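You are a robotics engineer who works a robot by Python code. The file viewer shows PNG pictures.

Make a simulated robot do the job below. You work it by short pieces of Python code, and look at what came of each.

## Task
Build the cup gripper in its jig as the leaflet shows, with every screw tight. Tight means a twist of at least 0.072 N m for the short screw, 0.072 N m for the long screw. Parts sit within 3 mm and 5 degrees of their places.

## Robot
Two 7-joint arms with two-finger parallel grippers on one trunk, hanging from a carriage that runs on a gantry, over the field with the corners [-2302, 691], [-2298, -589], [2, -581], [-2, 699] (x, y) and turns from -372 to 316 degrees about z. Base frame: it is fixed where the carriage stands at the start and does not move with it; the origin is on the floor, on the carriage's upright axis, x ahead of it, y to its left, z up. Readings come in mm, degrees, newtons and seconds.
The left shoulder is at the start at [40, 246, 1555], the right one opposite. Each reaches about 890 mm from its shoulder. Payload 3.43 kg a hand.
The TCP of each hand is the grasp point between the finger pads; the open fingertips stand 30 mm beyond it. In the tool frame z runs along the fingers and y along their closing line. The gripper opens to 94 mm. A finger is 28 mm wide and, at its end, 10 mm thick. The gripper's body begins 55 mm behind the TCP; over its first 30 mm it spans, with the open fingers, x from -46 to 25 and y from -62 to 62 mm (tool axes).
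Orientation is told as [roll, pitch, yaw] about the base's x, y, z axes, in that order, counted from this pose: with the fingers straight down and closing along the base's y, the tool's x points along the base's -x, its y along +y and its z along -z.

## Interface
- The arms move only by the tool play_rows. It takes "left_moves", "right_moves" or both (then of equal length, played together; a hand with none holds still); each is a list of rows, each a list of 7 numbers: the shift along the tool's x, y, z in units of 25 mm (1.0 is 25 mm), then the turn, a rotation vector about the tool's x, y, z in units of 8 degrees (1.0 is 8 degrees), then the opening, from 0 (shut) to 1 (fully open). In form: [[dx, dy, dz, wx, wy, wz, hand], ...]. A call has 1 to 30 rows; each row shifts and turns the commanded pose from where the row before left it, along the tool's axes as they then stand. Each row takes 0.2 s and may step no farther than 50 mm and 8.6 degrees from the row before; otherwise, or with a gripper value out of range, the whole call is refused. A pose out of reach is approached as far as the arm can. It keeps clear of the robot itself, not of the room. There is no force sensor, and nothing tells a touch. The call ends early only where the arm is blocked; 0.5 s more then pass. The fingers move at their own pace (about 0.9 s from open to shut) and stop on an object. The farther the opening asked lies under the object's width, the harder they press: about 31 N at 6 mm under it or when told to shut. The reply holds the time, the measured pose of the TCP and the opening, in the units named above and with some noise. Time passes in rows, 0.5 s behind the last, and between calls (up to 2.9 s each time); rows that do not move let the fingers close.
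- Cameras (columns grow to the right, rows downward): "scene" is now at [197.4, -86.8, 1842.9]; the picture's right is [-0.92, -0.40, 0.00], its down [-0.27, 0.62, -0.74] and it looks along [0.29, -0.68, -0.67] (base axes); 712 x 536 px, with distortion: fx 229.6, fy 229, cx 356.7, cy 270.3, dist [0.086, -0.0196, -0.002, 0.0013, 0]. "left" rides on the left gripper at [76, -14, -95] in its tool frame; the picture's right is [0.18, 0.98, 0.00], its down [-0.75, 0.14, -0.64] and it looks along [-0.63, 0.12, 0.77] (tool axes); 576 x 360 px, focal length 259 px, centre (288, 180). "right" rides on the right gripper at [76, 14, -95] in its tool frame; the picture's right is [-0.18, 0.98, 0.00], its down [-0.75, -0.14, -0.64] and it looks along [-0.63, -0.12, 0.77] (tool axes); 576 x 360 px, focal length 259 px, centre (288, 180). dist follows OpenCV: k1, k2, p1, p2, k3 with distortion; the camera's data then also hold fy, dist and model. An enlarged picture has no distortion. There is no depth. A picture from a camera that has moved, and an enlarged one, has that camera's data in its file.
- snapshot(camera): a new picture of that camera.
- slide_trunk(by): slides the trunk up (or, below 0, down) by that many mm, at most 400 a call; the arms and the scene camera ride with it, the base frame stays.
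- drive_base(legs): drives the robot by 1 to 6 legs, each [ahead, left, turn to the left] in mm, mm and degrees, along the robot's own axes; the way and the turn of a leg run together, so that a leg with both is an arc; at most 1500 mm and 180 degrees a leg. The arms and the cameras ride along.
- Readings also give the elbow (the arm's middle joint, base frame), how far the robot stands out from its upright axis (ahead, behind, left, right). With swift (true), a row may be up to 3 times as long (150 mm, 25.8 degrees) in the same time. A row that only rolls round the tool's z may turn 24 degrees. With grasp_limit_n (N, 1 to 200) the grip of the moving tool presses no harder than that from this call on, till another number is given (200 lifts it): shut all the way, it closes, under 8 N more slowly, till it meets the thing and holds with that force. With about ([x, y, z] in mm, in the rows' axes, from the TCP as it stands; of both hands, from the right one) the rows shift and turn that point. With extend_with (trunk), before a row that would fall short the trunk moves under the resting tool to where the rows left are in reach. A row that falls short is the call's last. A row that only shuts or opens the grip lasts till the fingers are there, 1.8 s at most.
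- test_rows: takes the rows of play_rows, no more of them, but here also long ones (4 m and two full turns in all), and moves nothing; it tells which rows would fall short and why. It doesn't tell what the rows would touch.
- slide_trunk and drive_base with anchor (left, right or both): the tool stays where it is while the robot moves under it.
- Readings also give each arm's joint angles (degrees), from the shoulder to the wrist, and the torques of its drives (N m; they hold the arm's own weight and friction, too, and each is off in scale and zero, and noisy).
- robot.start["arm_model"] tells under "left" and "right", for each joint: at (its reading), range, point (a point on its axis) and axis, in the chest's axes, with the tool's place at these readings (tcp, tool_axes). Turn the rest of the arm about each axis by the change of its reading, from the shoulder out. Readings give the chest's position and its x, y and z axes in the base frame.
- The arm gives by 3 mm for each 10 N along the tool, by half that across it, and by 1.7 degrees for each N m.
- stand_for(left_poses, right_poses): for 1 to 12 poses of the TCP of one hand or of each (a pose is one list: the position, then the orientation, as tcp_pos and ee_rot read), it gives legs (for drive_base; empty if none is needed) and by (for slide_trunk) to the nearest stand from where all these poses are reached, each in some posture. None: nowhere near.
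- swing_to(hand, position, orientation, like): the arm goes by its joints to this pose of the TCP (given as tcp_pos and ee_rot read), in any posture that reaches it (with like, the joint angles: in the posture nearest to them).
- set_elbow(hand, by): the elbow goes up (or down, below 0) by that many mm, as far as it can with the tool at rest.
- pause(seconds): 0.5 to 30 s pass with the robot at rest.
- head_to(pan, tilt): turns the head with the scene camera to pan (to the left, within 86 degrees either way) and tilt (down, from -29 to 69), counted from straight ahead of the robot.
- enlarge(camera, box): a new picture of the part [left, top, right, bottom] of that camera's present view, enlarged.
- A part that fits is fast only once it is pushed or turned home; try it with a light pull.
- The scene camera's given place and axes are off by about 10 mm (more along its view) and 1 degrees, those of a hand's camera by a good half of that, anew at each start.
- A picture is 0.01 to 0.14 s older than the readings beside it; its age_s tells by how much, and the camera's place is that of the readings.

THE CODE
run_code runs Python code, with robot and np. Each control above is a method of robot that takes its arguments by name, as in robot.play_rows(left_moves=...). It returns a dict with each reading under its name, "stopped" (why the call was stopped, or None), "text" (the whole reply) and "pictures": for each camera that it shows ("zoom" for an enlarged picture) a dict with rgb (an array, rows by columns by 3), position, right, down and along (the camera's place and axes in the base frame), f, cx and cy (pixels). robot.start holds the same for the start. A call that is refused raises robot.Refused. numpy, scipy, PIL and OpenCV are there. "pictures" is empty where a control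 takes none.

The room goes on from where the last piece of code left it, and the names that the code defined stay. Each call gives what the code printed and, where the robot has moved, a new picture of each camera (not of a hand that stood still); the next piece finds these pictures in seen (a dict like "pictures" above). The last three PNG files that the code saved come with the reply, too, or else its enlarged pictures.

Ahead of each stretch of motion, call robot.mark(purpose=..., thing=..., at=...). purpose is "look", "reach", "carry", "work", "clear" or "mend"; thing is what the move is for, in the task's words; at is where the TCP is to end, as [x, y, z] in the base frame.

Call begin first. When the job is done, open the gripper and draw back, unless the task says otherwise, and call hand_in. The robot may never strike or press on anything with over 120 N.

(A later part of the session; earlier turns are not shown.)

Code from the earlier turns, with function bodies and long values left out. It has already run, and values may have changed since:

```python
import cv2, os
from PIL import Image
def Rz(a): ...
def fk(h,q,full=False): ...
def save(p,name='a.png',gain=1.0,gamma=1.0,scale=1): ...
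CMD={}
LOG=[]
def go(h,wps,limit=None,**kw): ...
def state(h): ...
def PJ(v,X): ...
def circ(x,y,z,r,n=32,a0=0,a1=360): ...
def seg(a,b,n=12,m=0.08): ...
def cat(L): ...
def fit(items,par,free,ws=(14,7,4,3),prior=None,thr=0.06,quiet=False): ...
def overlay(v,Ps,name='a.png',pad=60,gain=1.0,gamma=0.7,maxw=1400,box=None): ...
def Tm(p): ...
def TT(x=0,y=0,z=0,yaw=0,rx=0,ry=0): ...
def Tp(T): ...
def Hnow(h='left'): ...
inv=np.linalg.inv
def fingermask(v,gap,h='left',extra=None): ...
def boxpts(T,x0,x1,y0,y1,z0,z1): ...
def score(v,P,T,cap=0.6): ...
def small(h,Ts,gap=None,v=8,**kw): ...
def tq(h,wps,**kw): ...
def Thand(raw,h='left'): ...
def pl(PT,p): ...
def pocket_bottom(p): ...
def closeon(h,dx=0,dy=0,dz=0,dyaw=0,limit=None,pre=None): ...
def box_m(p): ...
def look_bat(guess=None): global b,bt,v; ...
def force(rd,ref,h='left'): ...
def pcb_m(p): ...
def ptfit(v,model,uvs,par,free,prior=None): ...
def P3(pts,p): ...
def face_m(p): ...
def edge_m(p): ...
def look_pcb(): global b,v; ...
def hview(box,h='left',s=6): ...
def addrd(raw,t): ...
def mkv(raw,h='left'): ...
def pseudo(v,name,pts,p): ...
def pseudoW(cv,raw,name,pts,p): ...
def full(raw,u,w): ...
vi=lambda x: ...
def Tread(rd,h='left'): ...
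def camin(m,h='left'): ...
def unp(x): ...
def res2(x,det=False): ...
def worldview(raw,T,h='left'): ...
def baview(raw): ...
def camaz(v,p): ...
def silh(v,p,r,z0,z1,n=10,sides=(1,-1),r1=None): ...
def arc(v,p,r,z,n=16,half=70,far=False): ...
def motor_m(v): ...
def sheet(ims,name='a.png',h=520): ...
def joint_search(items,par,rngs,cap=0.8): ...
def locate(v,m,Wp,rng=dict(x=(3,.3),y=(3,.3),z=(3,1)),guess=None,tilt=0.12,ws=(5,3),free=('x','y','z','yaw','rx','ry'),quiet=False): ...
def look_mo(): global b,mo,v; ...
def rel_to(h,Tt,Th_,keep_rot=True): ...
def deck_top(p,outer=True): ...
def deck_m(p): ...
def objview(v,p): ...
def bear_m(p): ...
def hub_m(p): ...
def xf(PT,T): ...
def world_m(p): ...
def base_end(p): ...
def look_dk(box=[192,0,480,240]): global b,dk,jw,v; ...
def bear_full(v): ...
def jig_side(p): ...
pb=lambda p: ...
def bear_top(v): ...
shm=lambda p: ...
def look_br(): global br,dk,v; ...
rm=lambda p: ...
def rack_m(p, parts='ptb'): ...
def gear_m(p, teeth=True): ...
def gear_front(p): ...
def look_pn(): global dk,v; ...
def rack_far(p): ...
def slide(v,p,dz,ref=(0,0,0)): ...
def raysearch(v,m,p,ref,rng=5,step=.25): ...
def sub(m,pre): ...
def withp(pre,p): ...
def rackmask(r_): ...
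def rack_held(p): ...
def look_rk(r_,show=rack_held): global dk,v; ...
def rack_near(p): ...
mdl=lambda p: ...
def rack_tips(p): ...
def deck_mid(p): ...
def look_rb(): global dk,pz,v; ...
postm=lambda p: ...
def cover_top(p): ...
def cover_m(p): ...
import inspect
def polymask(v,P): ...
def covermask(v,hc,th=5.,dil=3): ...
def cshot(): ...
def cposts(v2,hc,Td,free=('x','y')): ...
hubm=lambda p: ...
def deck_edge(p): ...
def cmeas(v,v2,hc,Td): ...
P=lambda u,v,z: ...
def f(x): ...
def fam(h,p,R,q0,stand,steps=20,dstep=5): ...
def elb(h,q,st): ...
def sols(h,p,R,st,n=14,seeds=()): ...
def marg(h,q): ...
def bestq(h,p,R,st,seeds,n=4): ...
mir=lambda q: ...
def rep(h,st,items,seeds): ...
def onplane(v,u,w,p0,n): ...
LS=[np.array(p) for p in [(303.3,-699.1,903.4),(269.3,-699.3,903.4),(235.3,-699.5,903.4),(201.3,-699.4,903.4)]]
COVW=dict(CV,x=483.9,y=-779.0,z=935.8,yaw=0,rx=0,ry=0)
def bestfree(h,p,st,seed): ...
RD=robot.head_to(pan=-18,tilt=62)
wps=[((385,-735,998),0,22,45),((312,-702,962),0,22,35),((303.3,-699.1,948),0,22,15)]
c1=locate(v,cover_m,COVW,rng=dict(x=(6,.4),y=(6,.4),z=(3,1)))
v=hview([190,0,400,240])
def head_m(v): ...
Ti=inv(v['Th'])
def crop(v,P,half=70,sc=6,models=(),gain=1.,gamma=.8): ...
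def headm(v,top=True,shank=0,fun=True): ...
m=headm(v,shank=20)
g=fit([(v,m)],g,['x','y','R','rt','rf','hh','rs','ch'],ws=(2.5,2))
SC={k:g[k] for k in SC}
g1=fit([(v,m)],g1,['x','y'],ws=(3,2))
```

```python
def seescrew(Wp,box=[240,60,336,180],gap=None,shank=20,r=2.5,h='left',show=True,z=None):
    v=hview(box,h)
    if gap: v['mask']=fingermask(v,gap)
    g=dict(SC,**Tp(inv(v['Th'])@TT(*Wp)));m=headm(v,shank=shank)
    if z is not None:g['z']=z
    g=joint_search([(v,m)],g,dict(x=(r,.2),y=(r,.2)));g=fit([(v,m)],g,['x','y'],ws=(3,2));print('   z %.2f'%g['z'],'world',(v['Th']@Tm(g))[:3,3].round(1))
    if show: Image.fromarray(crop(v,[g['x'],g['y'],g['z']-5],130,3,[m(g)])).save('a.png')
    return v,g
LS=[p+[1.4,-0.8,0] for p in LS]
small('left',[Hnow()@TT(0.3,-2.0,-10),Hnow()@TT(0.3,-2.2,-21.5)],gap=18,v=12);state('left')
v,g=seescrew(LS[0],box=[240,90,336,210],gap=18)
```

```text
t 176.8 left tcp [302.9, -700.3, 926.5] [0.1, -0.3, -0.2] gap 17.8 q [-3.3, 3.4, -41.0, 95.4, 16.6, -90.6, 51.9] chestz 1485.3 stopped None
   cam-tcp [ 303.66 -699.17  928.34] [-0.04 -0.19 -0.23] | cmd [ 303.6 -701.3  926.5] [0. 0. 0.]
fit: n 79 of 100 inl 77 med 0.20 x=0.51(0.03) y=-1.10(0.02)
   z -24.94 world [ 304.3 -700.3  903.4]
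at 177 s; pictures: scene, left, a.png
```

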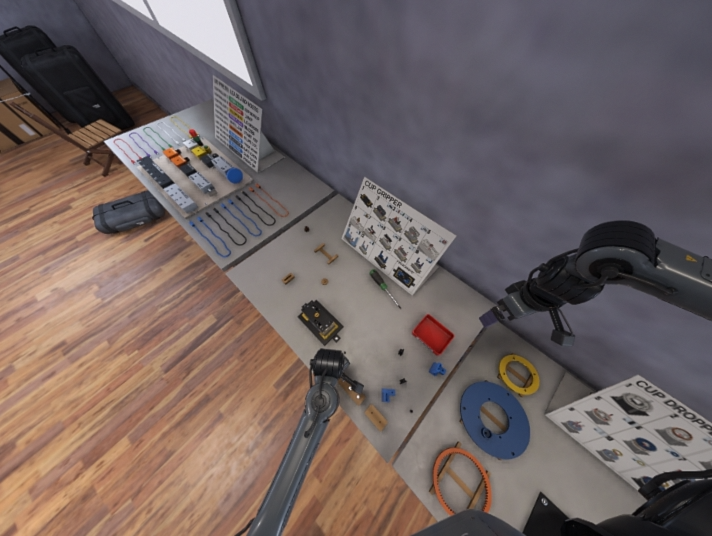

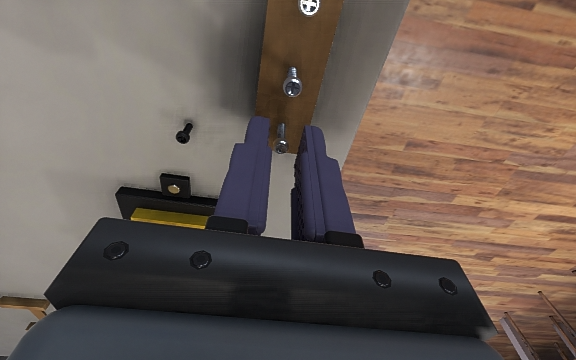

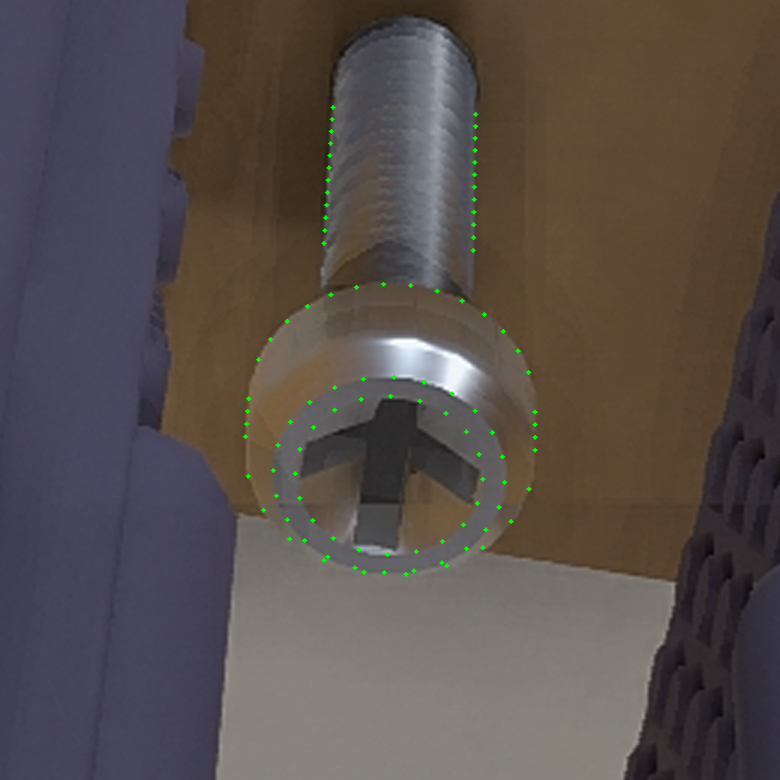

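```python
REF=RD
closeon('left',0.2,-0.9,-1.0,limit=200);state('left');print(force(RD,REF))
v,g=seescrew(LS[0],box=[240,90,336,210],gap=RD['left_finger_gap'])
```

```text
t 177.7 left tcp [304.1, -700.6, 926.2] [0.1, -0.3, -0.2] gap 7.8 q [-3.2, 3.2, -41.0, 94.9, 16.6, -90.4, 51.9] chestz 1485.3 stopped None
   cam-tcp [ 302.97 -700.51  926.42] [ 0.01 -0.24 -0.32] | cmd [ 303.8 -702.2  925.5] [0. 0. 0.]
[-0.53  0.   -1.38]
fit: n 30 of 100 inl 28 med 0.36 x=-0.24(0.04) y=-0.01(0.04)
   z -23.02 world [ 302.8 -700.5  903.4]
at 178 s; pictures: scene, left, a.png
```

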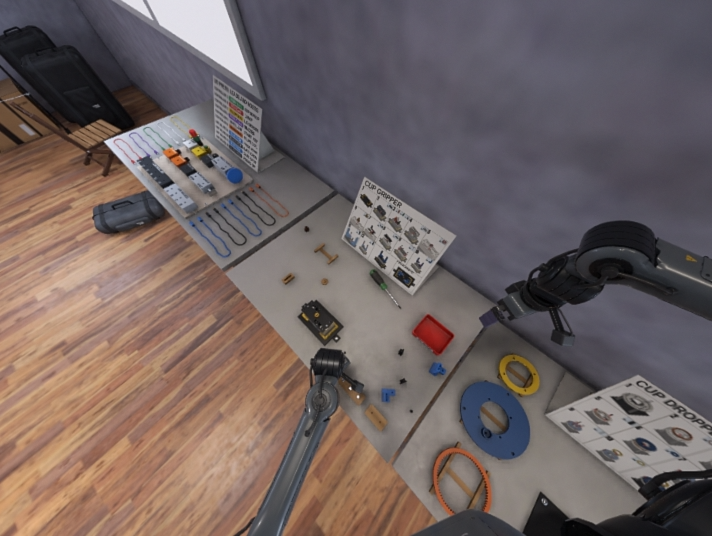

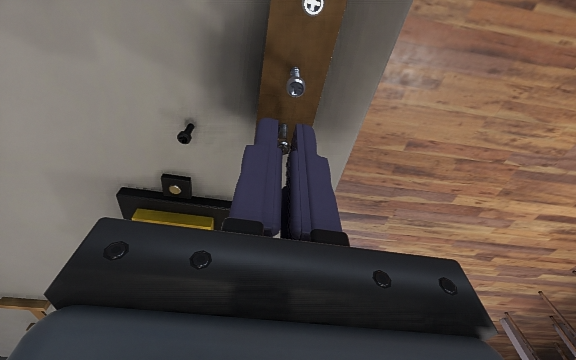

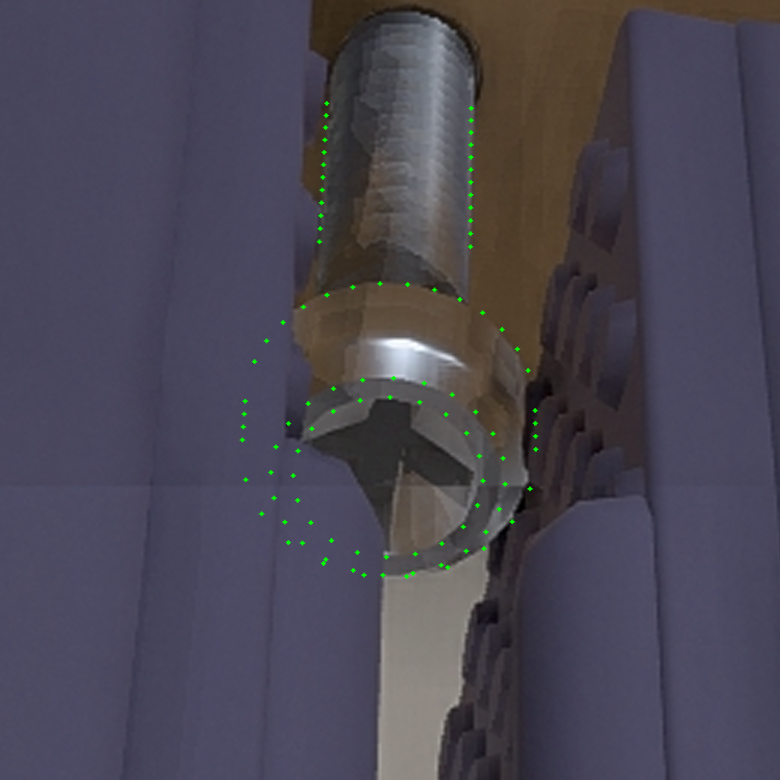

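```python
HOLES={k:np.array([483.9+k[0]*52,-779.1+k[1]*18,935.6]) for k in [(1,1),(1,-1),(-1,1),(-1,-1)]}
hp=HOLES[(1,1)]
robot.mark(purpose='carry',thing='long screw',at=[hp[0],hp[1],968])
p0=CMD['left'][0]
wps=[((p0[0],p0[1],p0[2]+44),0,None,13),((350,-706,1022),0,None,40),((500,-735,1030),0,None,45),((hp[0],hp[1],1025),0,None,25)]
rows,poses=tq('left',wps)
go('left',wps);state('left')
v=hview([230,30,350,210]);save(v,'a.png',gain=1.3,gamma=.8)
```

```text
13 every row is in reach
t 180.7 left tcp [537.2, -759.2, 1025.2] [0.1, -0.3, -0.2] gap 7.8 q [27.3, -7.9, -18.3, 68.8, 11.6, -97.1, 35.7] chestz 1485.3 stopped None
   cam-tcp [ 538.3  -760.08 1025.68] [ 0.07 -0.27 -0.22] | cmd [ 535.9 -761.1 1025. ] [0. 0. 0.]
at 181 s; pictures: scene, left, a.png
```

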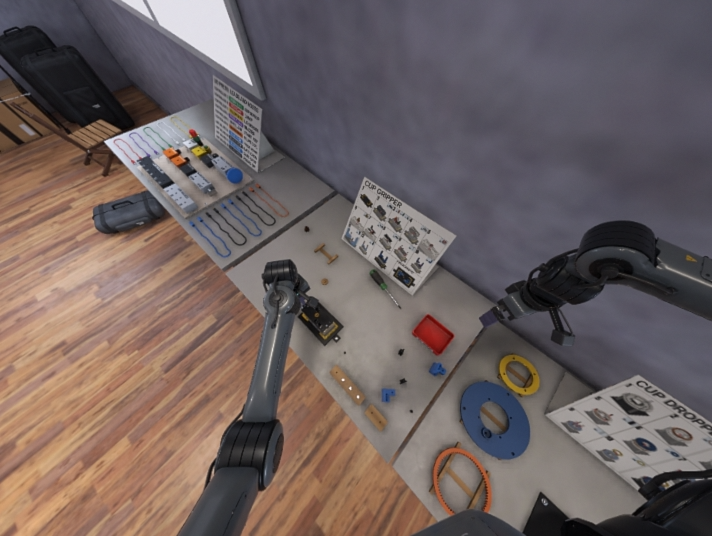

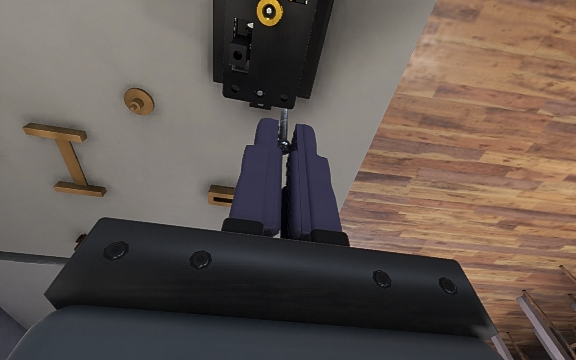

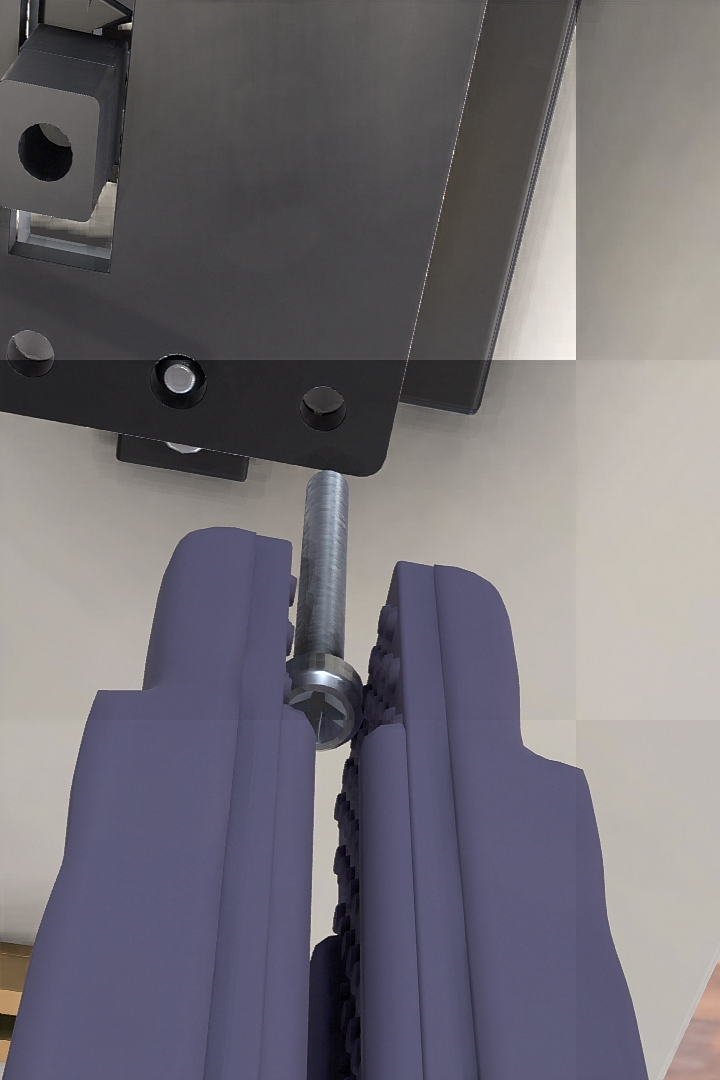

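```python
def tipm(v,hh=True):
    def m(p):
        az,d=camaz(v,p);L=[silh(v,p,p['rs'],-p['hh']-7,-p['L']+1.5,20),circ(0,0,-p['L'],p['rs']-p.get('tc',0.0),12,az-55,az+55)]
        if hh: L+=[circ(0,0,-p['hh'],p['R'],10,az-35,az+65),circ(0,0,0,p['rt'],12,az-40,az+140),circ(0,0,0,p['rf'],10,az-40,az+140)]
        return pl(cat(L),p)
    return m
m=tipm(v);gs=dict(g,L=44.)
gs=joint_search([(v,m)],gs,dict(L=(8,.25),rx=(1,.25)))
gs=fit([(v,m)],gs,['x','y','rx','L'],ws=(3,2));print(gs)
def cov_end(s):
    def m(p):
        L=[circ(s*52,sy*18,0,p['hr'],20) for sy in (1,-1)]+[circ(s*52,0,0,p['pr'],16),seg((s*60,-22,0),(s*60,22,0),14),seg((s*56,26.96,0),(s*15,26.96,0),14),seg((s*56,-26.96,0),(s*15,-26.96,0),14)]
        return pl(cat(L),p)
    return m
v2=dict(v);v2['mask']=fingermask(v,7.8,extra=[(Tm(gs)@np.c_[boxpts(-3,3,-3,3,-gs['L']-.5,0),np.ones(8)].T).T[:,:3]]) if False else None
c1=locate(v,cov_end(1),COVW,free=('x','y','z','yaw'))
print('hole',(Tm(c1)@[52,18,0,1])[:3],'tip',(Tm(gs)@[0,0,-gs['L'],1])[:3])
Image.fromarray(crop(v,(Tm(gs)@[0,0,-gs['L']+8,1])[:3],260,2,[m(gs),cov_end(1)(c1)],gain=1.3)).save('a.png')
```

```text
fit: n 60 of 84 inl 60 med 0.31 x=-0.17(0.03) y=-0.18(0.05) rx=0.72(0.10) L=47.48(0.14)
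{'R': 4.524732809159222, 'rt': 3.5844702530461117, 'rf': 2.9035141935248827, 'ch': 1.2670832916209211, 'hh': 3.896220370836036, 'rs': 2.4809827918178917, 'x': -0.16671279410894985, 'y': -0.17747392980066357, 'z': -23.023630707689676, 'rx': 0.717072366634213, 'ry': 0.23612121410947381, 'yaw': 0.32022527592544664, 'L': 47.480789021453845}
fit: n 74 of 98 inl 73 med 0.38 x=-54.09(0.12) y=-18.72(0.08) z=-89.08(0.29) yaw=0.09(0.10)
hole [ -2.12  -0.64 -89.34] tip [ -0.37   0.42 -70.5 ]
at 181 s; pictures: a.png
```

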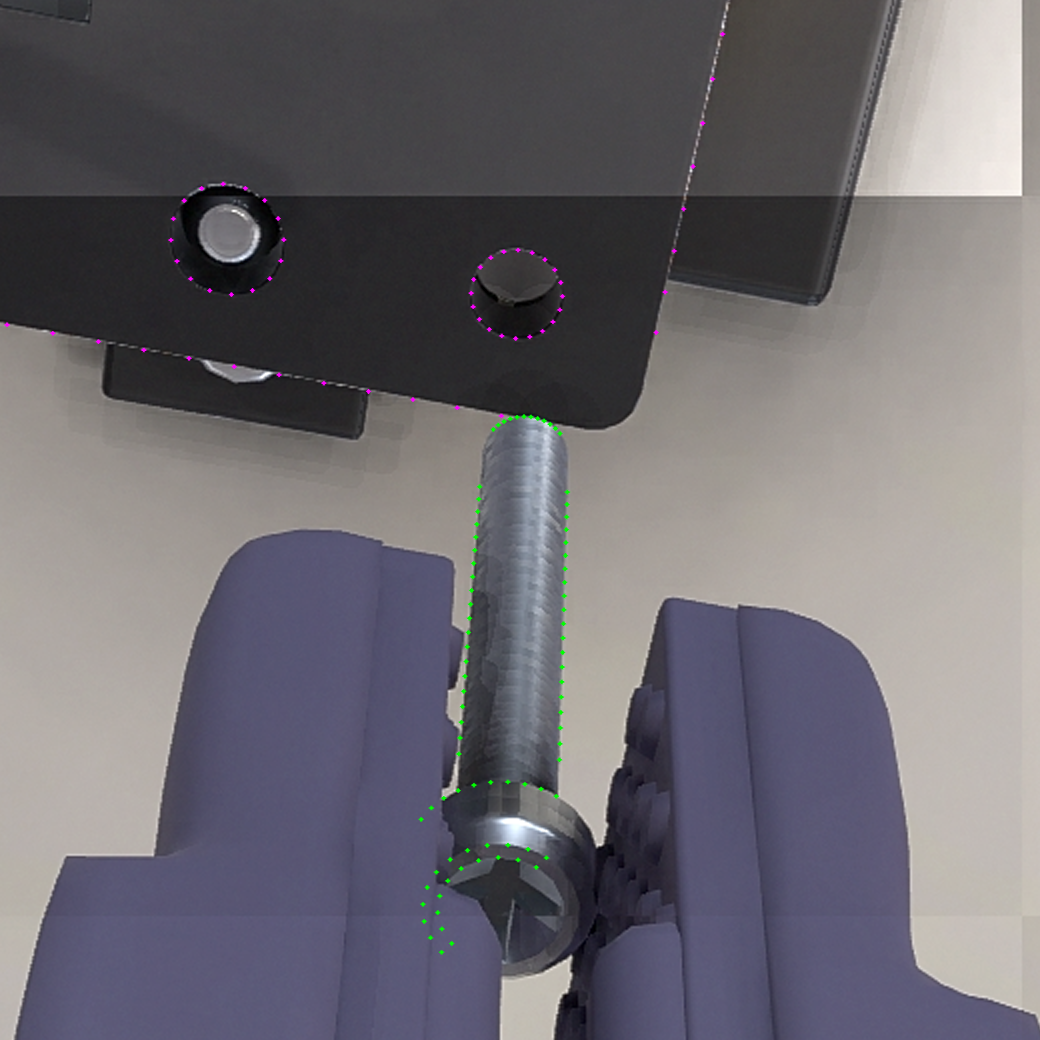

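```python
def sshot(k,gs,show=True,refit=True,box=[210,20,360,200]):
    v=hview(box);m=tipm(v)
    if refit: gs=fit([(v,m)],gs,['x','y','rx','ry'],ws=(3,2),quiet=True,prior=dict(ry=.5))
    v2=dict(v);v2['mask']=fingermask(v,7.8,extra=[boxpts(Tm(gs),-2.9,2.9,-2.9,2.9,-gs['L']-.3,0)])
    cm=cov_end(k[0]);c1=locate(v2,cm,COVW,free=('x','y','z','yaw'),quiet=True)
    hole=(Tm(c1)@[52*k[0],18*k[1],0,1])[:3];tip=(Tm(gs)@[0,0,-gs['L'],1])[:3];zr=(inv(v['Th'])@np.r_[HOLES[k],1])[2]
    print('hole',hole.round(2),'(z by readings %.2f)'%zr,'tip',tip.round(2),'d',(hole-tip).round(2),'rx,ry %.2f %.2f'%(gs['rx'],gs['ry']))
    if show: Image.fromarray(crop(v,tip+[0,0,4],130,4,[m(gs),cm(c1)],gain=1.5)).save('a.png')
    return v,gs,hole,tip
small('left',Hnow()@TT(-1.5,-0.9,-15),v=8);state('left')
v,gs,hole,tip=sshot((1,1),gs);REF=RD
```

```text
t 181.7 left tcp [533.6, -761.7, 1009.1] [0.1, -0.3, -0.2] gap 7.8 q [26.8, -8.3, -18.4, 66.8, 11.6, -94.7, 35.9] chestz 1485.3 stopped None
   cam-tcp [ 534.51 -761.36 1008.65] [ 0.05 -0.4  -0.18] | cmd [ 534.4 -762.  1010. ] [0. 0. 0.]
hole [  1.59   0.69 -73.49] (z by readings -73.06) tip [ -0.38   0.43 -70.5 ] d [ 1.97  0.26 -2.99] rx,ry 0.73 0.25
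at 182 s; pictures: scene, left, a.png
```

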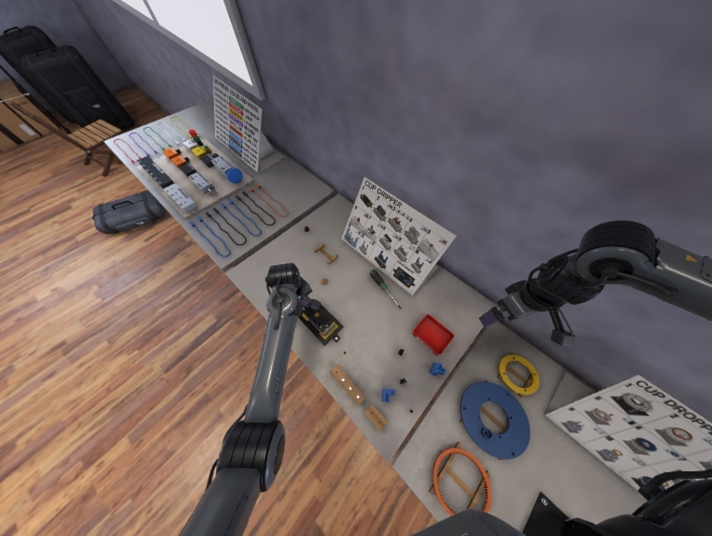

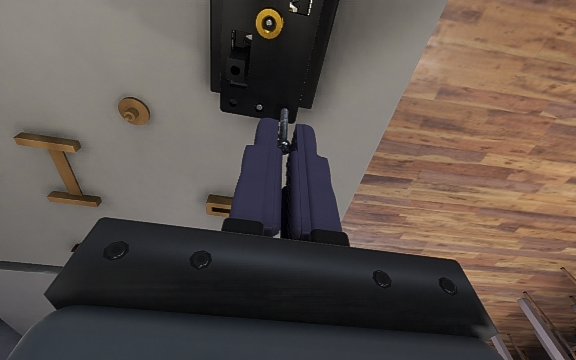

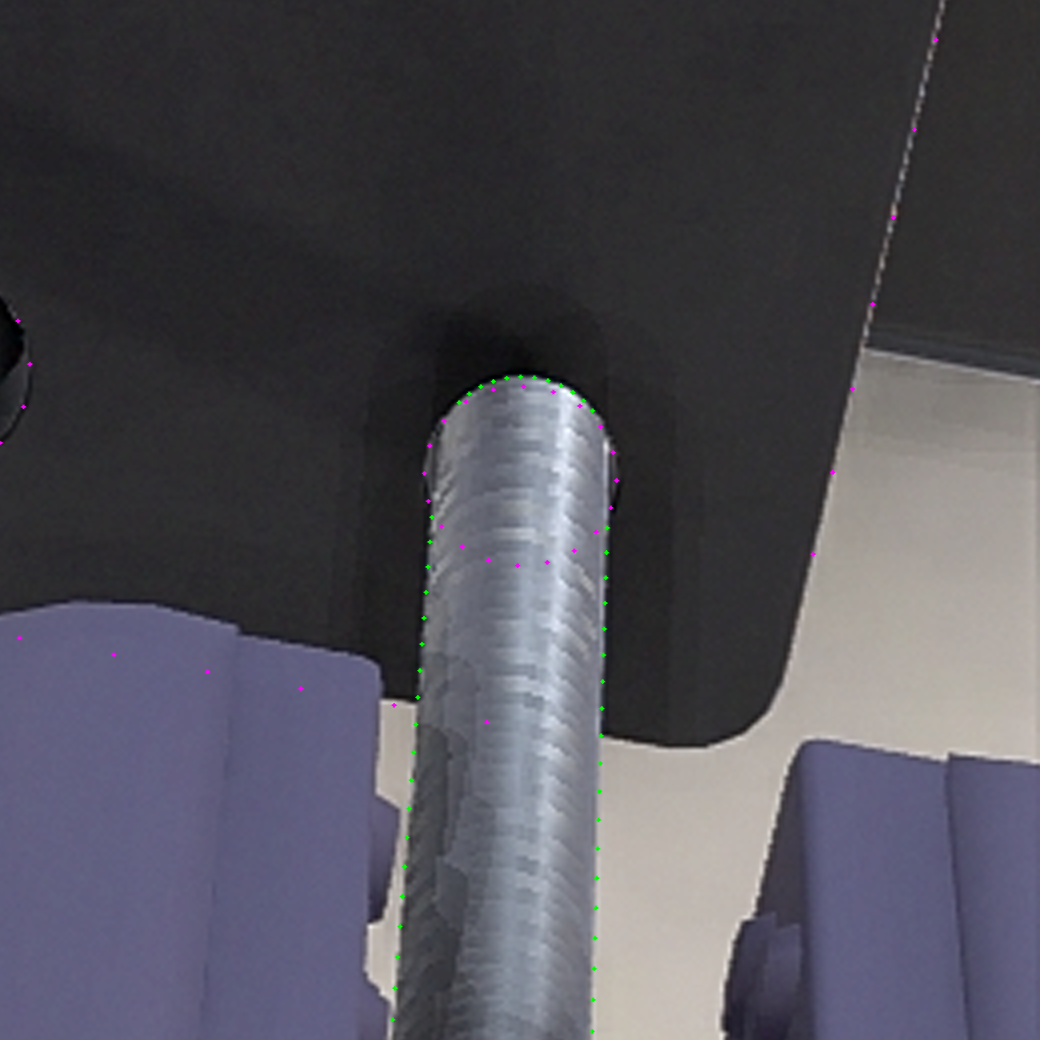

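```python
small('left',Hnow()@TT(1.2,0.2,-0.6),v=3);state('left')
v,gs,hole,tip=sshot((1,1),gs);print(force(RD,REF))
```

```text
t 182.3 left tcp [534.7, -760.6, 1010.0] [0.1, -0.3, -0.2] gap 7.8 q [26.8, -8.3, -18.3, 66.8, 11.6, -94.7, 35.8] chestz 1485.3 stopped None
   cam-tcp [ 534.99 -761.05 1008.79] [ 0.07 -0.21 -0.21] | cmd [ 535.6 -761.8 1009.4] [0. 0. 0.]
hole [  1.03   0.11 -73.36] (z by readings -73.20) tip [ -0.37   0.43 -70.5 ] d [ 1.4  -0.32 -2.86] rx,ry 0.73 0.24
[-1.34 -0.9   1.17]
at 182 s; pictures: scene, a.png
```

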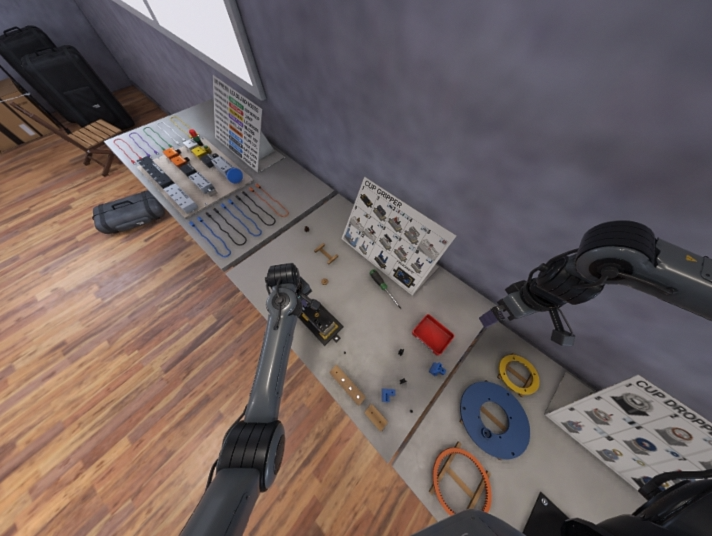

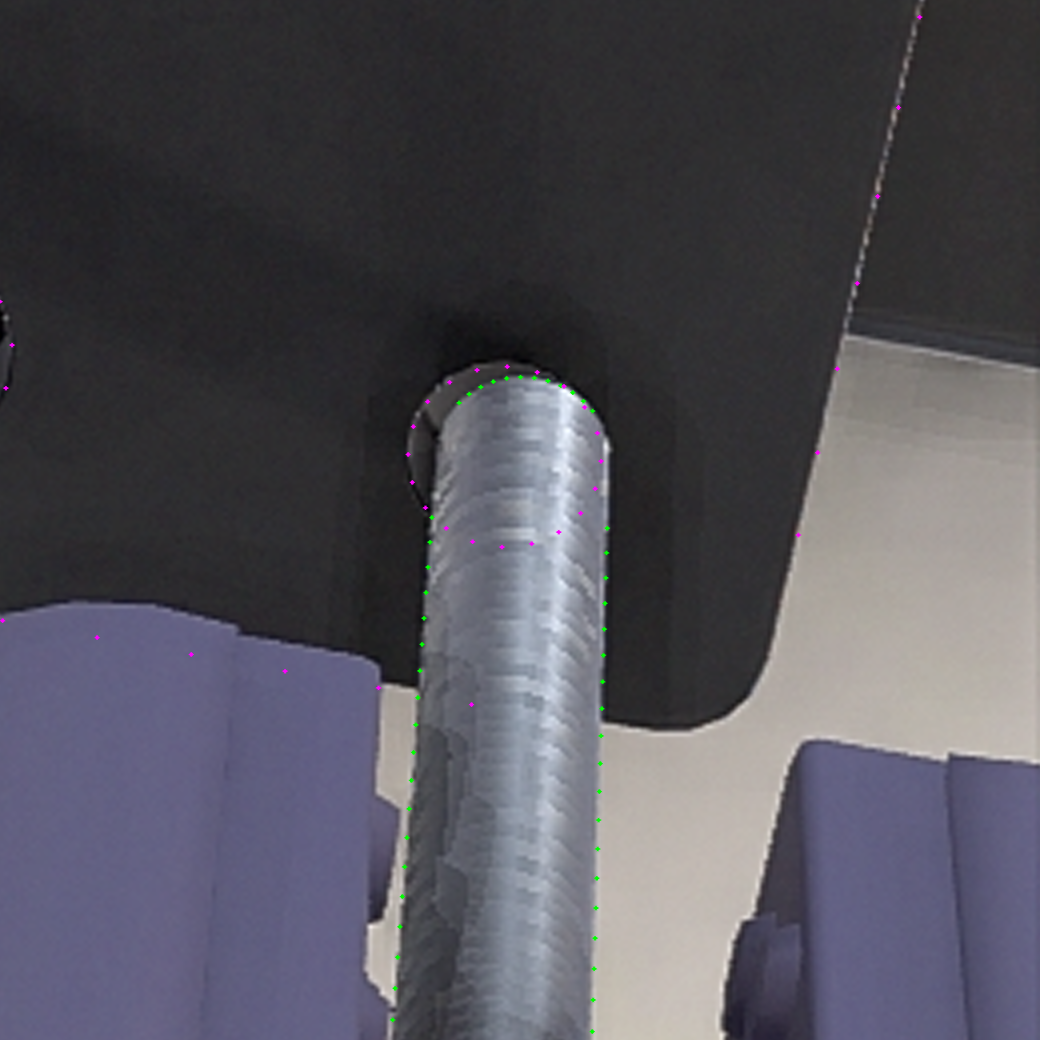

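```python
small('left',Hnow()@TT(1.0,-0.3,-1.2),v=3);state('left')
v,gs,hole,tip=sshot((1,1),gs);print(force(RD,REF))
```

```text
t 183.0 left tcp [536.5, -762.5, 1010.3] [0.1, -0.3, -0.2] gap 7.8 q [27.3, -8.4, -18.0, 66.1, 11.5, -94.5, 35.7] chestz 1485.3 stopped None
   cam-tcp [ 537.79 -762.36 1009.68] [ 0.05 -0.2  -0.26] | cmd [ 536.6 -762.1 1008.2] [0. 0. 0.]
hole [ -1.96   0.86 -73.68] (z by readings -74.07) tip [ -0.37   0.43 -70.5 ] d [-1.6   0.43 -3.18] rx,ry 0.73 0.24
[-0.35 -0.32 -0.3 ]
at 183 s; pictures: scene, a.png
```

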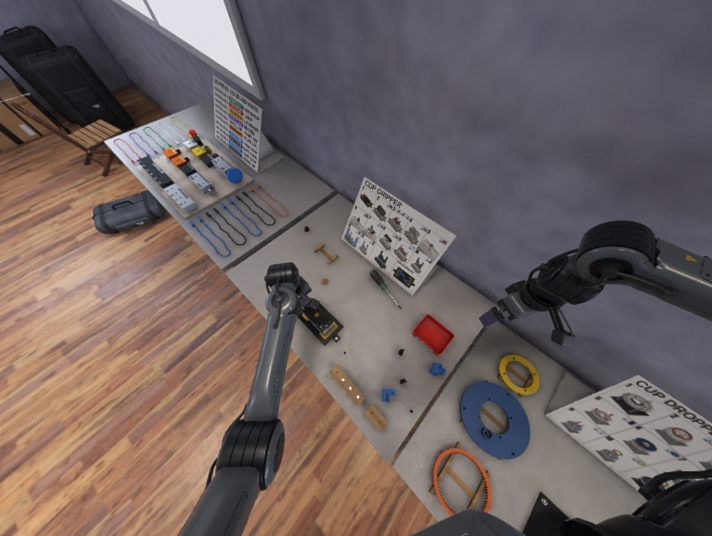

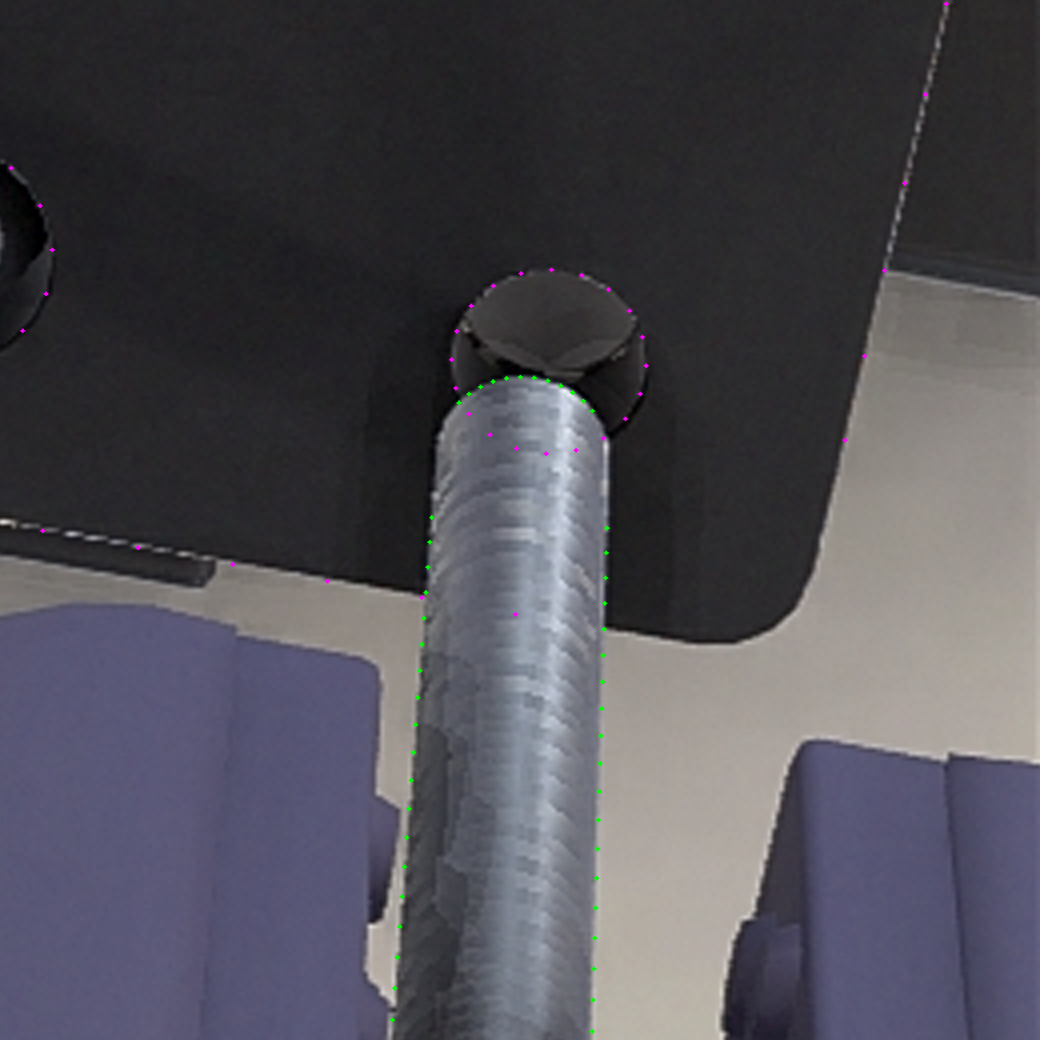

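```python
print(len(LOG))
prev=None
for h,(p,R),rd in LOG[-60:]:
    q=np.array(rd[h+'_joint angles']);c=rd['chest position'];ax=rd['chest axes'];hd=np.degrees(np.arctan2(ax[0][1],ax[0][0]))
    pp,RR,pts,axs=fk(h,q,True);pw=Rz(hd)@pp+c
    if prev is not None:
        d=p-prev[0]
        if np.linalg.norm(d)<25:
            J=np.vstack([np.cross(axs,pp-pts).T,200*axs.T]);dq=np.degrees(np.linalg.pinv(J)@np.r_[Rz(-hd)@d,0,0,0])
            print('t%.1f'%rd['time_s'],'d',d.round(1),'fk',(pw-prev[2]).round(1),'| dq cmd',dq[:6].round(2),'got',(q-prev[1])[:6].round(1),'tq',np.array(rd[h+'_joint torques'])[:4].round(1))
        else: print('t%.1f'%rd['time_s'],'long','tq',np.array(rd[h+'_joint torques'])[:4].round(1))
    prev=(p,q,pw)
```

```text
97
t82.9 d [0. 0. 0.] fk [-0.1 -0.1  0. ] | dq cmd [0. 0. 0. 0. 0. 0.] got [0. 0. 0. 0. 0. 0.] tq [13.4 17.8  0.1  9.8]
t85.9 long tq [ 5.   7.2  1.3 11.3]
t87.9 long tq [ 3.6  5.8  1.4 11. ]
t89.3 d [ -0.3   1.1 -17.8] fk [ -0.8   1.1 -17.9] | dq cmd [ 0.22 -1.3   0.28 -2.24  0.26  3.04] got [-0.1 -0.9 -0.2 -2.3  0.   2.7] tq [ 4.   6.   1.2 11.5]
t90.6 d [  0.7  -0.3 -12.4] fk [  1.8   0.  -11.4] | dq cmd [ 0.41 -0.7   0.28 -1.81  0.14  2.05] got [ 0.6 -0.7  0.6 -1.8  0.2  1.8] tq [3.8 5.9 1.5 9.5]
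t91.1 d [-0.6  0.3  0.9] fk [-0.4 -0.5  0.1] | dq cmd [-0.11 -0.02 -0.07  0.22 -0.01 -0.13] got [-0.1  0.  -0.2  0.1  0.   0.1] tq [ 3.   6.6  1.7 11. ]
t91.8 d [0. 0. 0.] fk [-0.2  0.6 -0.3] | dq cmd [0. 0. 0. 0. 0. 0.] got [ 0.  -0.1  0.1  0.   0.   0. ] tq [3.1 5.8 0.9 9.9]
t94.0 long tq [8.4 5.  0.5 9.6]
t95.2 d [  0.2  -0.6 -22.4] fk [  0.7  -1.  -22.4] | dq cmd [ 0.62 -1.18  0.92 -3.56 -0.24  3.66] got [ 0.6 -1.1  0.8 -3.6 -0.1  3.6] tq [9.1 4.9 1.  8.6]
t96.0 d [0. 0. 0.] fk [ 0.4 -0.1  0. ] | dq cmd [0. 0. 0. 0. 0. 0.] got [ 0.3  0.1  0.2 -0.3 -0.1 -0.5] tq [ 8.6  4.5  1.  10.3]
t98.3 long tq [3.2 6.  1.5 9.8]
t99.3 d [ 2.6  1.1 -7.2] fk [ 3.1  0.9 -8. ] | dq cmd [ 0.26 -0.43  0.49 -1.12  0.17  1.19] got [ 0.3 -0.4  0.5 -1.3  0.1  1.3] tq [3.4 5.8 1.3 9.8]
t100.5 d [-0.1  0.1 -9.7] fk [-0.6  0.4 -9.4] | dq cmd [ 0.1  -0.67  0.04 -1.22  0.15  1.66] got [ 0.  -0.7  0.  -1.1  0.2  1.6] tq [3.7 5.7 1.2 9.8]
t101.5 d [0. 0. 0.] fk [0.1 0.  0. ] | dq cmd [0. 0. 0. 0. 0. 0.] got [0. 0. 0. 0. 0. 0.] tq [3.8 5.3 1.7 9.2]
t104.3 long tq [-2.4  2.8  2.2  9.3]
t105.4 d [  1.6  -1.5 -22.3] fk [  2.5  -0.8 -18.7] | dq cmd [ 5.71 -4.03  4.83 -4.57  1.79  3.78] got [ 3.5 -0.9  1.6 -4.2  6.1  2.1] tq [-0.1  2.7  1.1  8.8]
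t106.2 d [0. 0. 0.] fk [ 0.2 -0.5  0.1] | dq cmd [0. 0. 0. 0. 0. 0.] got [ 0.   0.1 -0.1  0.   0.   0. ] tq [-1.4  3.4  1.   9.3]
t109.5 long tq [2.8 6.5 3.  9.5]
t110.5 d [  0.5  -1.8 -10.1] fk [  0.5  -3.6 -10.6] | dq cmd [ 1.   -1.07  0.08 -1.71  0.39  1.64] got [ 1.2 -1.  -0.1 -1.9  0.3  1.7] tq [3.  7.2 2.7 9.3]
t112.5 d [ 0.1  1.1 -5.8] fk [-0.   1.5 -6.3] | dq cmd [ 0.09 -0.51  0.24 -0.7   0.1   0.99] got [  7.4 -14.9  14.9   1.4 -33.5   4.9] tq [4.4 5.  1.1 9.4]
t113.8 d [  0.3  -0.  -14.7] fk [  0.7   0.6 -14.2] | dq cmd [ 0.56 -0.94  0.41 -2.11  0.17  2.44] got [ 0.5 -1.   0.5 -2.   0.2  2.4] tq [3.7 5.1 1.7 9.3]
t114.6 d [-0.1 -0.2 -2.8] fk [ 0.2 -0.7  0. ] | dq cmd [ 0.09 -0.17  0.03 -0.4   0.03  0.47] got [ 0.   0.2 -0.2 -0.1  0.  -0.1] tq [2.8 4.4 0.5 6.9]
t115.3 d [0.  0.  2.4] fk [-0.5  0.5  0.4] | dq cmd [-0.08  0.16 -0.06  0.34 -0.03 -0.4 ] got [ 0.   0.   0.2  0.  -0.2 -0.1] tq [3.9 5.  0.6 9.7]
t120.4 long tq [ 7.8 14.6  0.6  9.7]
t121.6 d [ -0.3  -1.3 -20.8] fk [ -2.6  -1.5 -19.6] | dq cmd [ 4.14 -1.87  5.15 -3.2  -3.6   6.5 ] got [ 4.  -2.6  4.8 -2.2 -2.2  6.6] tq [ 8.  14.1  0.3  9.5]
t122.3 d [0. 0. 0.] fk [-0.  -0.4  0. ] | dq cmd [0. 0. 0. 0. 0. 0.] got [ 0.   0.  -0.1  0.   0.   0. ] tq [ 8.6 14.7 -0.   9.9]
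t127.4 long tq [ 2.4  3.3  2.4 10.6]
t128.7 d [  0.2  -1.9 -12.6] fk [  0.1  -3.5 -13.1] | dq cmd [ 0.48 -0.67 -0.06 -1.9   0.2   2.08] got [ 0.4 -0.1 -0.6 -2.2  0.1  1.8] tq [2.6 3.9 1.6 9.7]
t129.7 d [-0.   0.2 -6. ] fk [-0.2  1.6 -6.1] | dq cmd [ 0.17 -0.46  0.11 -0.82  0.12  1.02] got [ 0.  -0.6  0.2 -0.7  0.1  1.1] tq [2.1 5.4 1.4 9.3]
t130.8 d [-0.   0.1 -7.4] fk [-0.2 -2.1 -5. ] | dq cmd [ 0.25 -0.54  0.15 -1.04  0.13  1.25] got [ 0.3 -0.3 -0.1 -0.8  0.1  0.9] tq [1.7 2.4 1.  7.9]
t131.6 d [ 0.  -0.   1.8] fk [-0.7  1.9 -0.5] | dq cmd [-0.06  0.13 -0.04  0.25 -0.03 -0.3 ] got [-0.2 -0.1  0.   0.1  0.   0. ] tq [1.9 3.9 1.5 9.5]
t134.1 long tq [ 2.8  1.2  0.4 10.8]
t135.4 d [  0.3   0.6 -20.3] fk [ -1.3   2.3 -20. ] | dq cmd [ 0.31 -2.11  1.21 -3.37 -0.35  3.27] got [ 0.1 -0.9 -0.1 -3.2  0.9  2.9] tq [2.3 0.1 0.1 9.4]
t136.2 d [ 0.1 -1.3  0. ] fk [-0.4 -1.3  0.8] | dq cmd [ 0.23  0.03  0.   -0.14 -0.01 -0.09] got [ 0.2  0.1 -0.1  0.   0.  -0.2] tq [ 2.4  0.7  1.  10. ]
t138.9 long tq [ 4.4  7.7  1.5 10.2]
t139.9 d [-2.4  0.6 -8.7] fk [-3.   0.2 -9.8] | dq cmd [-0.15 -0.82 -0.13 -0.74  0.12  1.49] got [-0.2 -0.9 -0.3 -0.8  0.1  1.7] tq [ 4.7  6.3  1.7 10.1]
t141.1 d [ 0.1  0.4 -5.5] fk [-0.2 -1.1 -0.5] | dq cmd [ 0.07 -0.4   0.13 -0.67  0.07  0.92] got [ 0.   0.3 -0.3 -0.3  0.  -0.2] tq [3.  4.7 1.5 5.6]
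t142.3 d [0.2 1.4 1.8] fk [-1.1  1.9 -3.2] | dq cmd [-0.11 -0.    0.17  0.33 -0.01 -0.29] got [-0.3 -0.3 -0.1 -0.1  0.1  0.5] tq [ 3.7  5.7  2.2 10.6]
t143.5 d [ 0.6 -0.1 -8.2] fk [ 0.7  1.1 -7. ] | dq cmd [ 0.26 -0.47  0.19 -1.17  0.09  1.36] got [ 0.1 -0.5  0.3 -0.9  0.1  1.2] tq [4.3 6.4 2.  8.3]
t144.6 d [ 0.  -0.   1.6] fk [-0.   0.5  0.1] | dq cmd [-0.04  0.1  -0.03  0.21 -0.02 -0.27] got [ 0.  -0.1  0.1  0.1  0.   0. ] tq [4.8 7.2 1.2 9.4]
t147.4 long tq [19.4 13.6 -0.1  9.4]
t149.6 long tq [18.5 13.7 -0.5  9.9]
t150.9 d [ 1.6 -1.2 -0.5] fk [ 1.6 -1.8 -0.5] | dq cmd [ 0.75  0.62 -0.16 -1.67 -0.78  0.77] got [ 0.9  0.7 -0.7 -2.  -0.8  0.9] tq [19.  14.1 -0.6  9.4]
t154.6 long tq [3.8 5.8 1.3 9.7]
t155.4 d [  1.    0.1 -13.2] fk [  1.9  -0.8 -13.9] | dq cmd [ 0.49 -0.91  0.37 -1.89  0.23  2.2 ] got [ 0.6 -0.7  0.3 -2.2  0.1  2.1] tq [4.2 5.6 2.  9.7]
t156.0 d [-0.3  1.1 -1.2] fk [-0.7  0.7 -1.7] | dq cmd [-0.07 -0.23  0.11 -0.03  0.04  0.23] got [ 0.  -0.3  0.1 -0.1  0.1  0.3] tq [3.1 4.9 1.5 9.8]
t157.0 d [ 0.2  0.8 -5. ] fk [ 0.3  0.8 -5.4] | dq cmd [ 0.15 -0.43  0.23 -0.65  0.09  0.85] got [ 0.2 -0.5  0.3 -0.7  0.1  0.9] tq [3.8 5.  1.3 9.8]
t157.8 d [-0.4 -0.6 -5. ] fk [ 1.2  0.1 -3.1] | dq cmd [ 0.17 -0.32 -0.02 -0.69  0.07  0.84] got [ 0.1 -0.1  0.1 -0.5  0.   0.6] tq [3.3 4.9 1.4 9.5]
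t159.1 d [-0.4 -0.6 -7.5] fk [-1.1 -0.8 -8.8] | dq cmd [ 0.29 -0.49  0.08 -1.06  0.09  1.26] got [ 0.3 -0.6  0.  -1.2  0.1  1.4] tq [4.3 4.9 1.6 9.6]
t160.2 d [ 0.2 -0.3 -8.3] fk [-0.1  0.1 -8. ] | dq cmd [ 0.42 -0.54  0.28 -1.24  0.08  1.38] got [ 0.2 -0.5  0.1 -1.1  0.1  1.4] tq [2.9 4.4 0.8 9.2]
t160.5 d [ 0.  -0.  -1.6] fk [-0.5 -0.5 -0.1] | dq cmd [ 0.07 -0.11  0.06 -0.23  0.02  0.27] got [ 0.   0.  -0.1  0.   0.   0. ] tq [3.  5.1 1.  8.4]
t161.4 d [0. 0. 2.] fk [0.7 0.8 0.1] | dq cmd [-0.09  0.14 -0.07  0.29 -0.02 -0.33] got [-0.1  0.1  0.   0.   0.   0. ] tq [ 4.2  5.   1.6 10.1]
t175.6 long tq [ 8.2 -6.4  0.6 10.1]
t176.8 d [  0.3  -2.2 -21.5] fk [  0.5  -2.3 -20.6] | dq cmd [-0.21 -1.26  0.94 -4.05 -0.45  3.53] got [-0.3 -1.2  0.9 -3.8 -0.3  3.4] tq [ 8.  -4.9  0.  10.1]
t177.7 d [ 0.2 -0.9 -1. ] fk [-0.2 -0.9 -1.9] | dq cmd [ 0.09 -0.15  0.02 -0.33 -0.02  0.17] got [ 0.1 -0.2  0.  -0.5  0.   0.2] tq [ 9.  -6.1  0.6 10.3]
t180.7 long tq [20.6 -5.3  0.  10.2]
t181.7 d [ -1.5  -0.9 -15. ] fk [ -4.2  -2.  -16.1] | dq cmd [-0.19 -0.36  0.25 -2.26 -0.12  2.37] got [-0.5 -0.4 -0.1 -2.   0.   2.4] tq [20.1 -5.8  0.3 10.7]
t182.3 d [ 1.2  0.2 -0.6] fk [ 0.3  0.3 -0. ] | dq cmd [ 0.14 -0.02  0.16 -0.31 -0.06  0.17] got [0.  0.  0.1 0.  0.  0. ] tq [21.  -4.9  1.   9.5]
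t183.0 d [ 1.  -0.3 -1.2] fk [ 2.9 -0.6  0.4] | dq cmd [ 0.18 -0.07  0.14 -0.47 -0.05  0.29] got [ 0.5 -0.1  0.3 -0.7 -0.1  0.2] tq [21.6 -5.7  0.3 10. ]
at 183 s; pictures: none, as the robot has not moved
```

```python
REF=RD
small('left',Hnow()@TT(-0.6,0.3,-4.2),v=3);state('left')
v,gs,hole,tip=sshot((1,1),gs);print(force(RD,REF))
```

```text
t 183.9 left tcp [534.5, -761.2, 1004.4] [0.2, -0.3, -0.2] gap 7.8 q [26.9, -8.4, -18.0, 65.7, 11.5, -93.8, 35.7] chestz 1485.3 stopped None
   cam-tcp [ 535.15 -761.01 1004.42] [-0.03 -0.17 -0.27] | cmd [ 536.  -761.8 1004. ] [0. 0. 0.]
hole [  0.03   0.1  -67.69] (z by readings -68.82) tip [ -0.27   0.45 -70.5 ] d [ 0.31 -0.35  2.81] rx,ry 0.77 0.14
[-0.95  0.22  0.41]
at 184 s; pictures: scene, left, a.png
```

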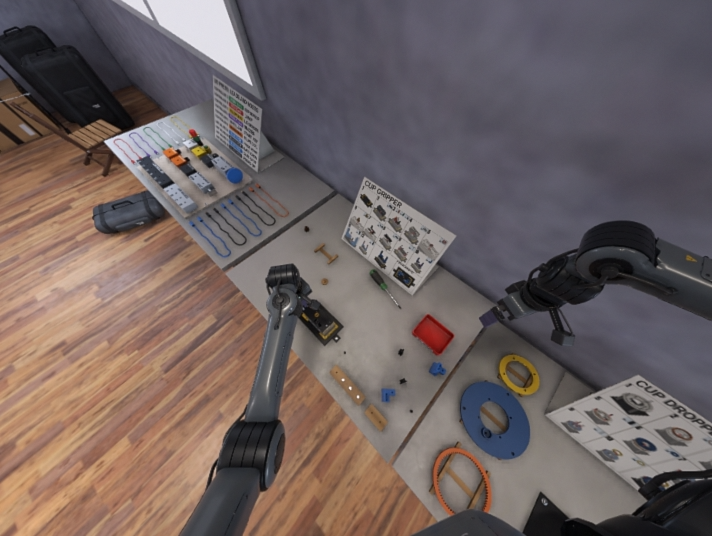

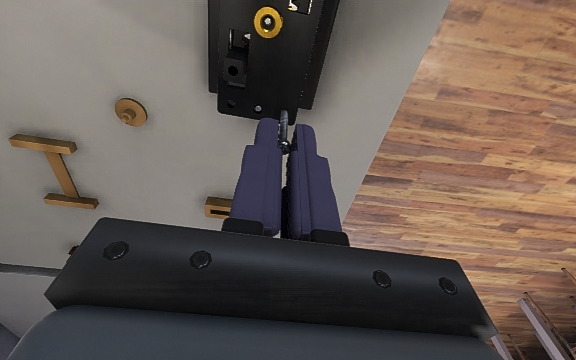

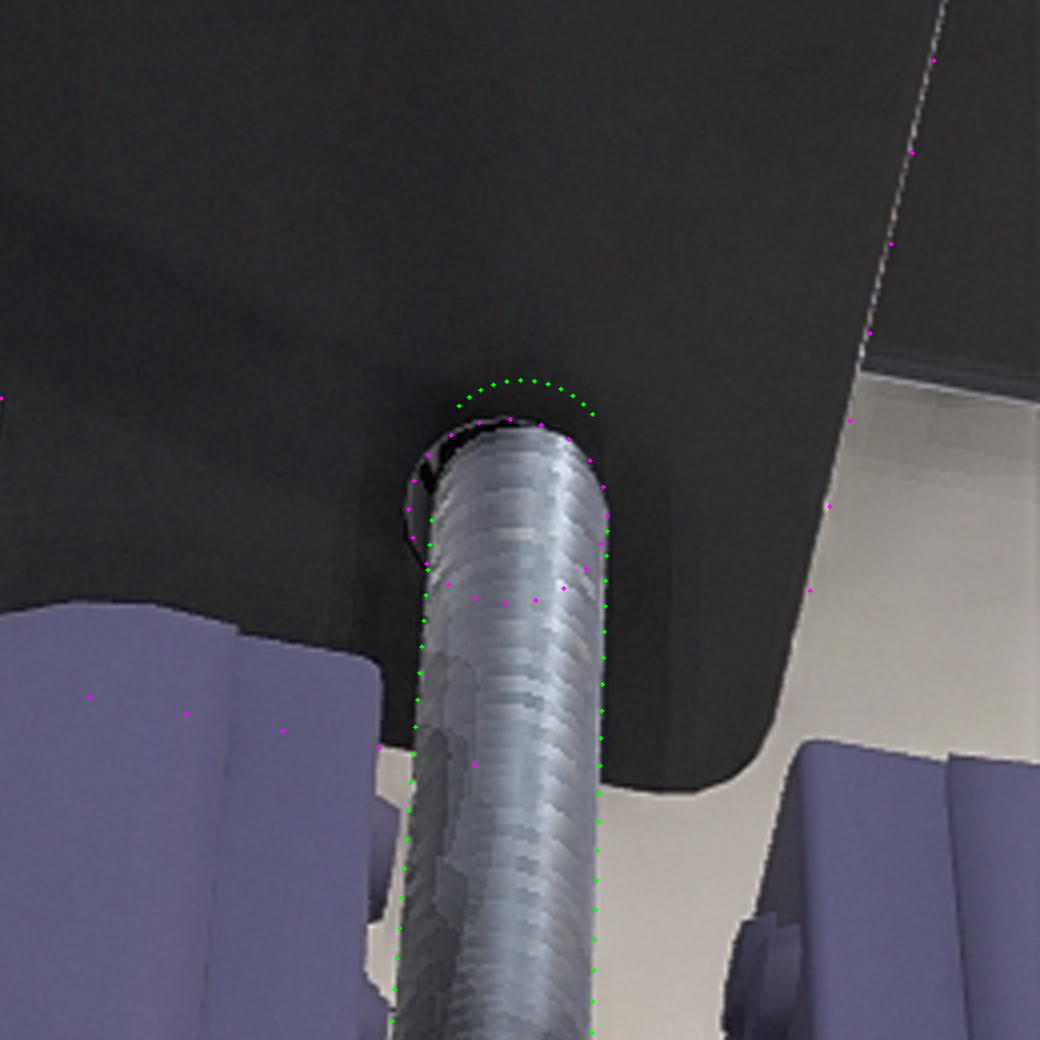

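```python
small('left',Hnow()@TT(0.2,0,-27),v=7,grasp_limit_n=10);state('left');print(force(RD,REF))
v=hview([230,90,340,200]);save(v,'a.png',gain=1.3,gamma=.8,scale=1.5)
g2=fit([(v,tipm(v))],dict(gs,L=17),['x','y'],ws=(3,2))
```

```text
t 185.2 left tcp [534.5, -760.5, 977.6] [0.1, -0.3, -0.2] gap 8.4 q [27.0, -9.0, -17.1, 61.1, 11.1, -89.4, 35.5] chestz 1485.3 stopped None
   cam-tcp [ 535.86 -761.15  976.7 ] [-0.   -0.23 -0.33] | cmd [ 536.2 -761.8  977. ] [0. 0. 0.]
[-0.37  0.36  0.11]
fit: n 56 of 84 inl 54 med 0.11 x=-0.17(0.03) y=-0.17(0.02)
at 185 s; pictures: scene, left, a.png
```

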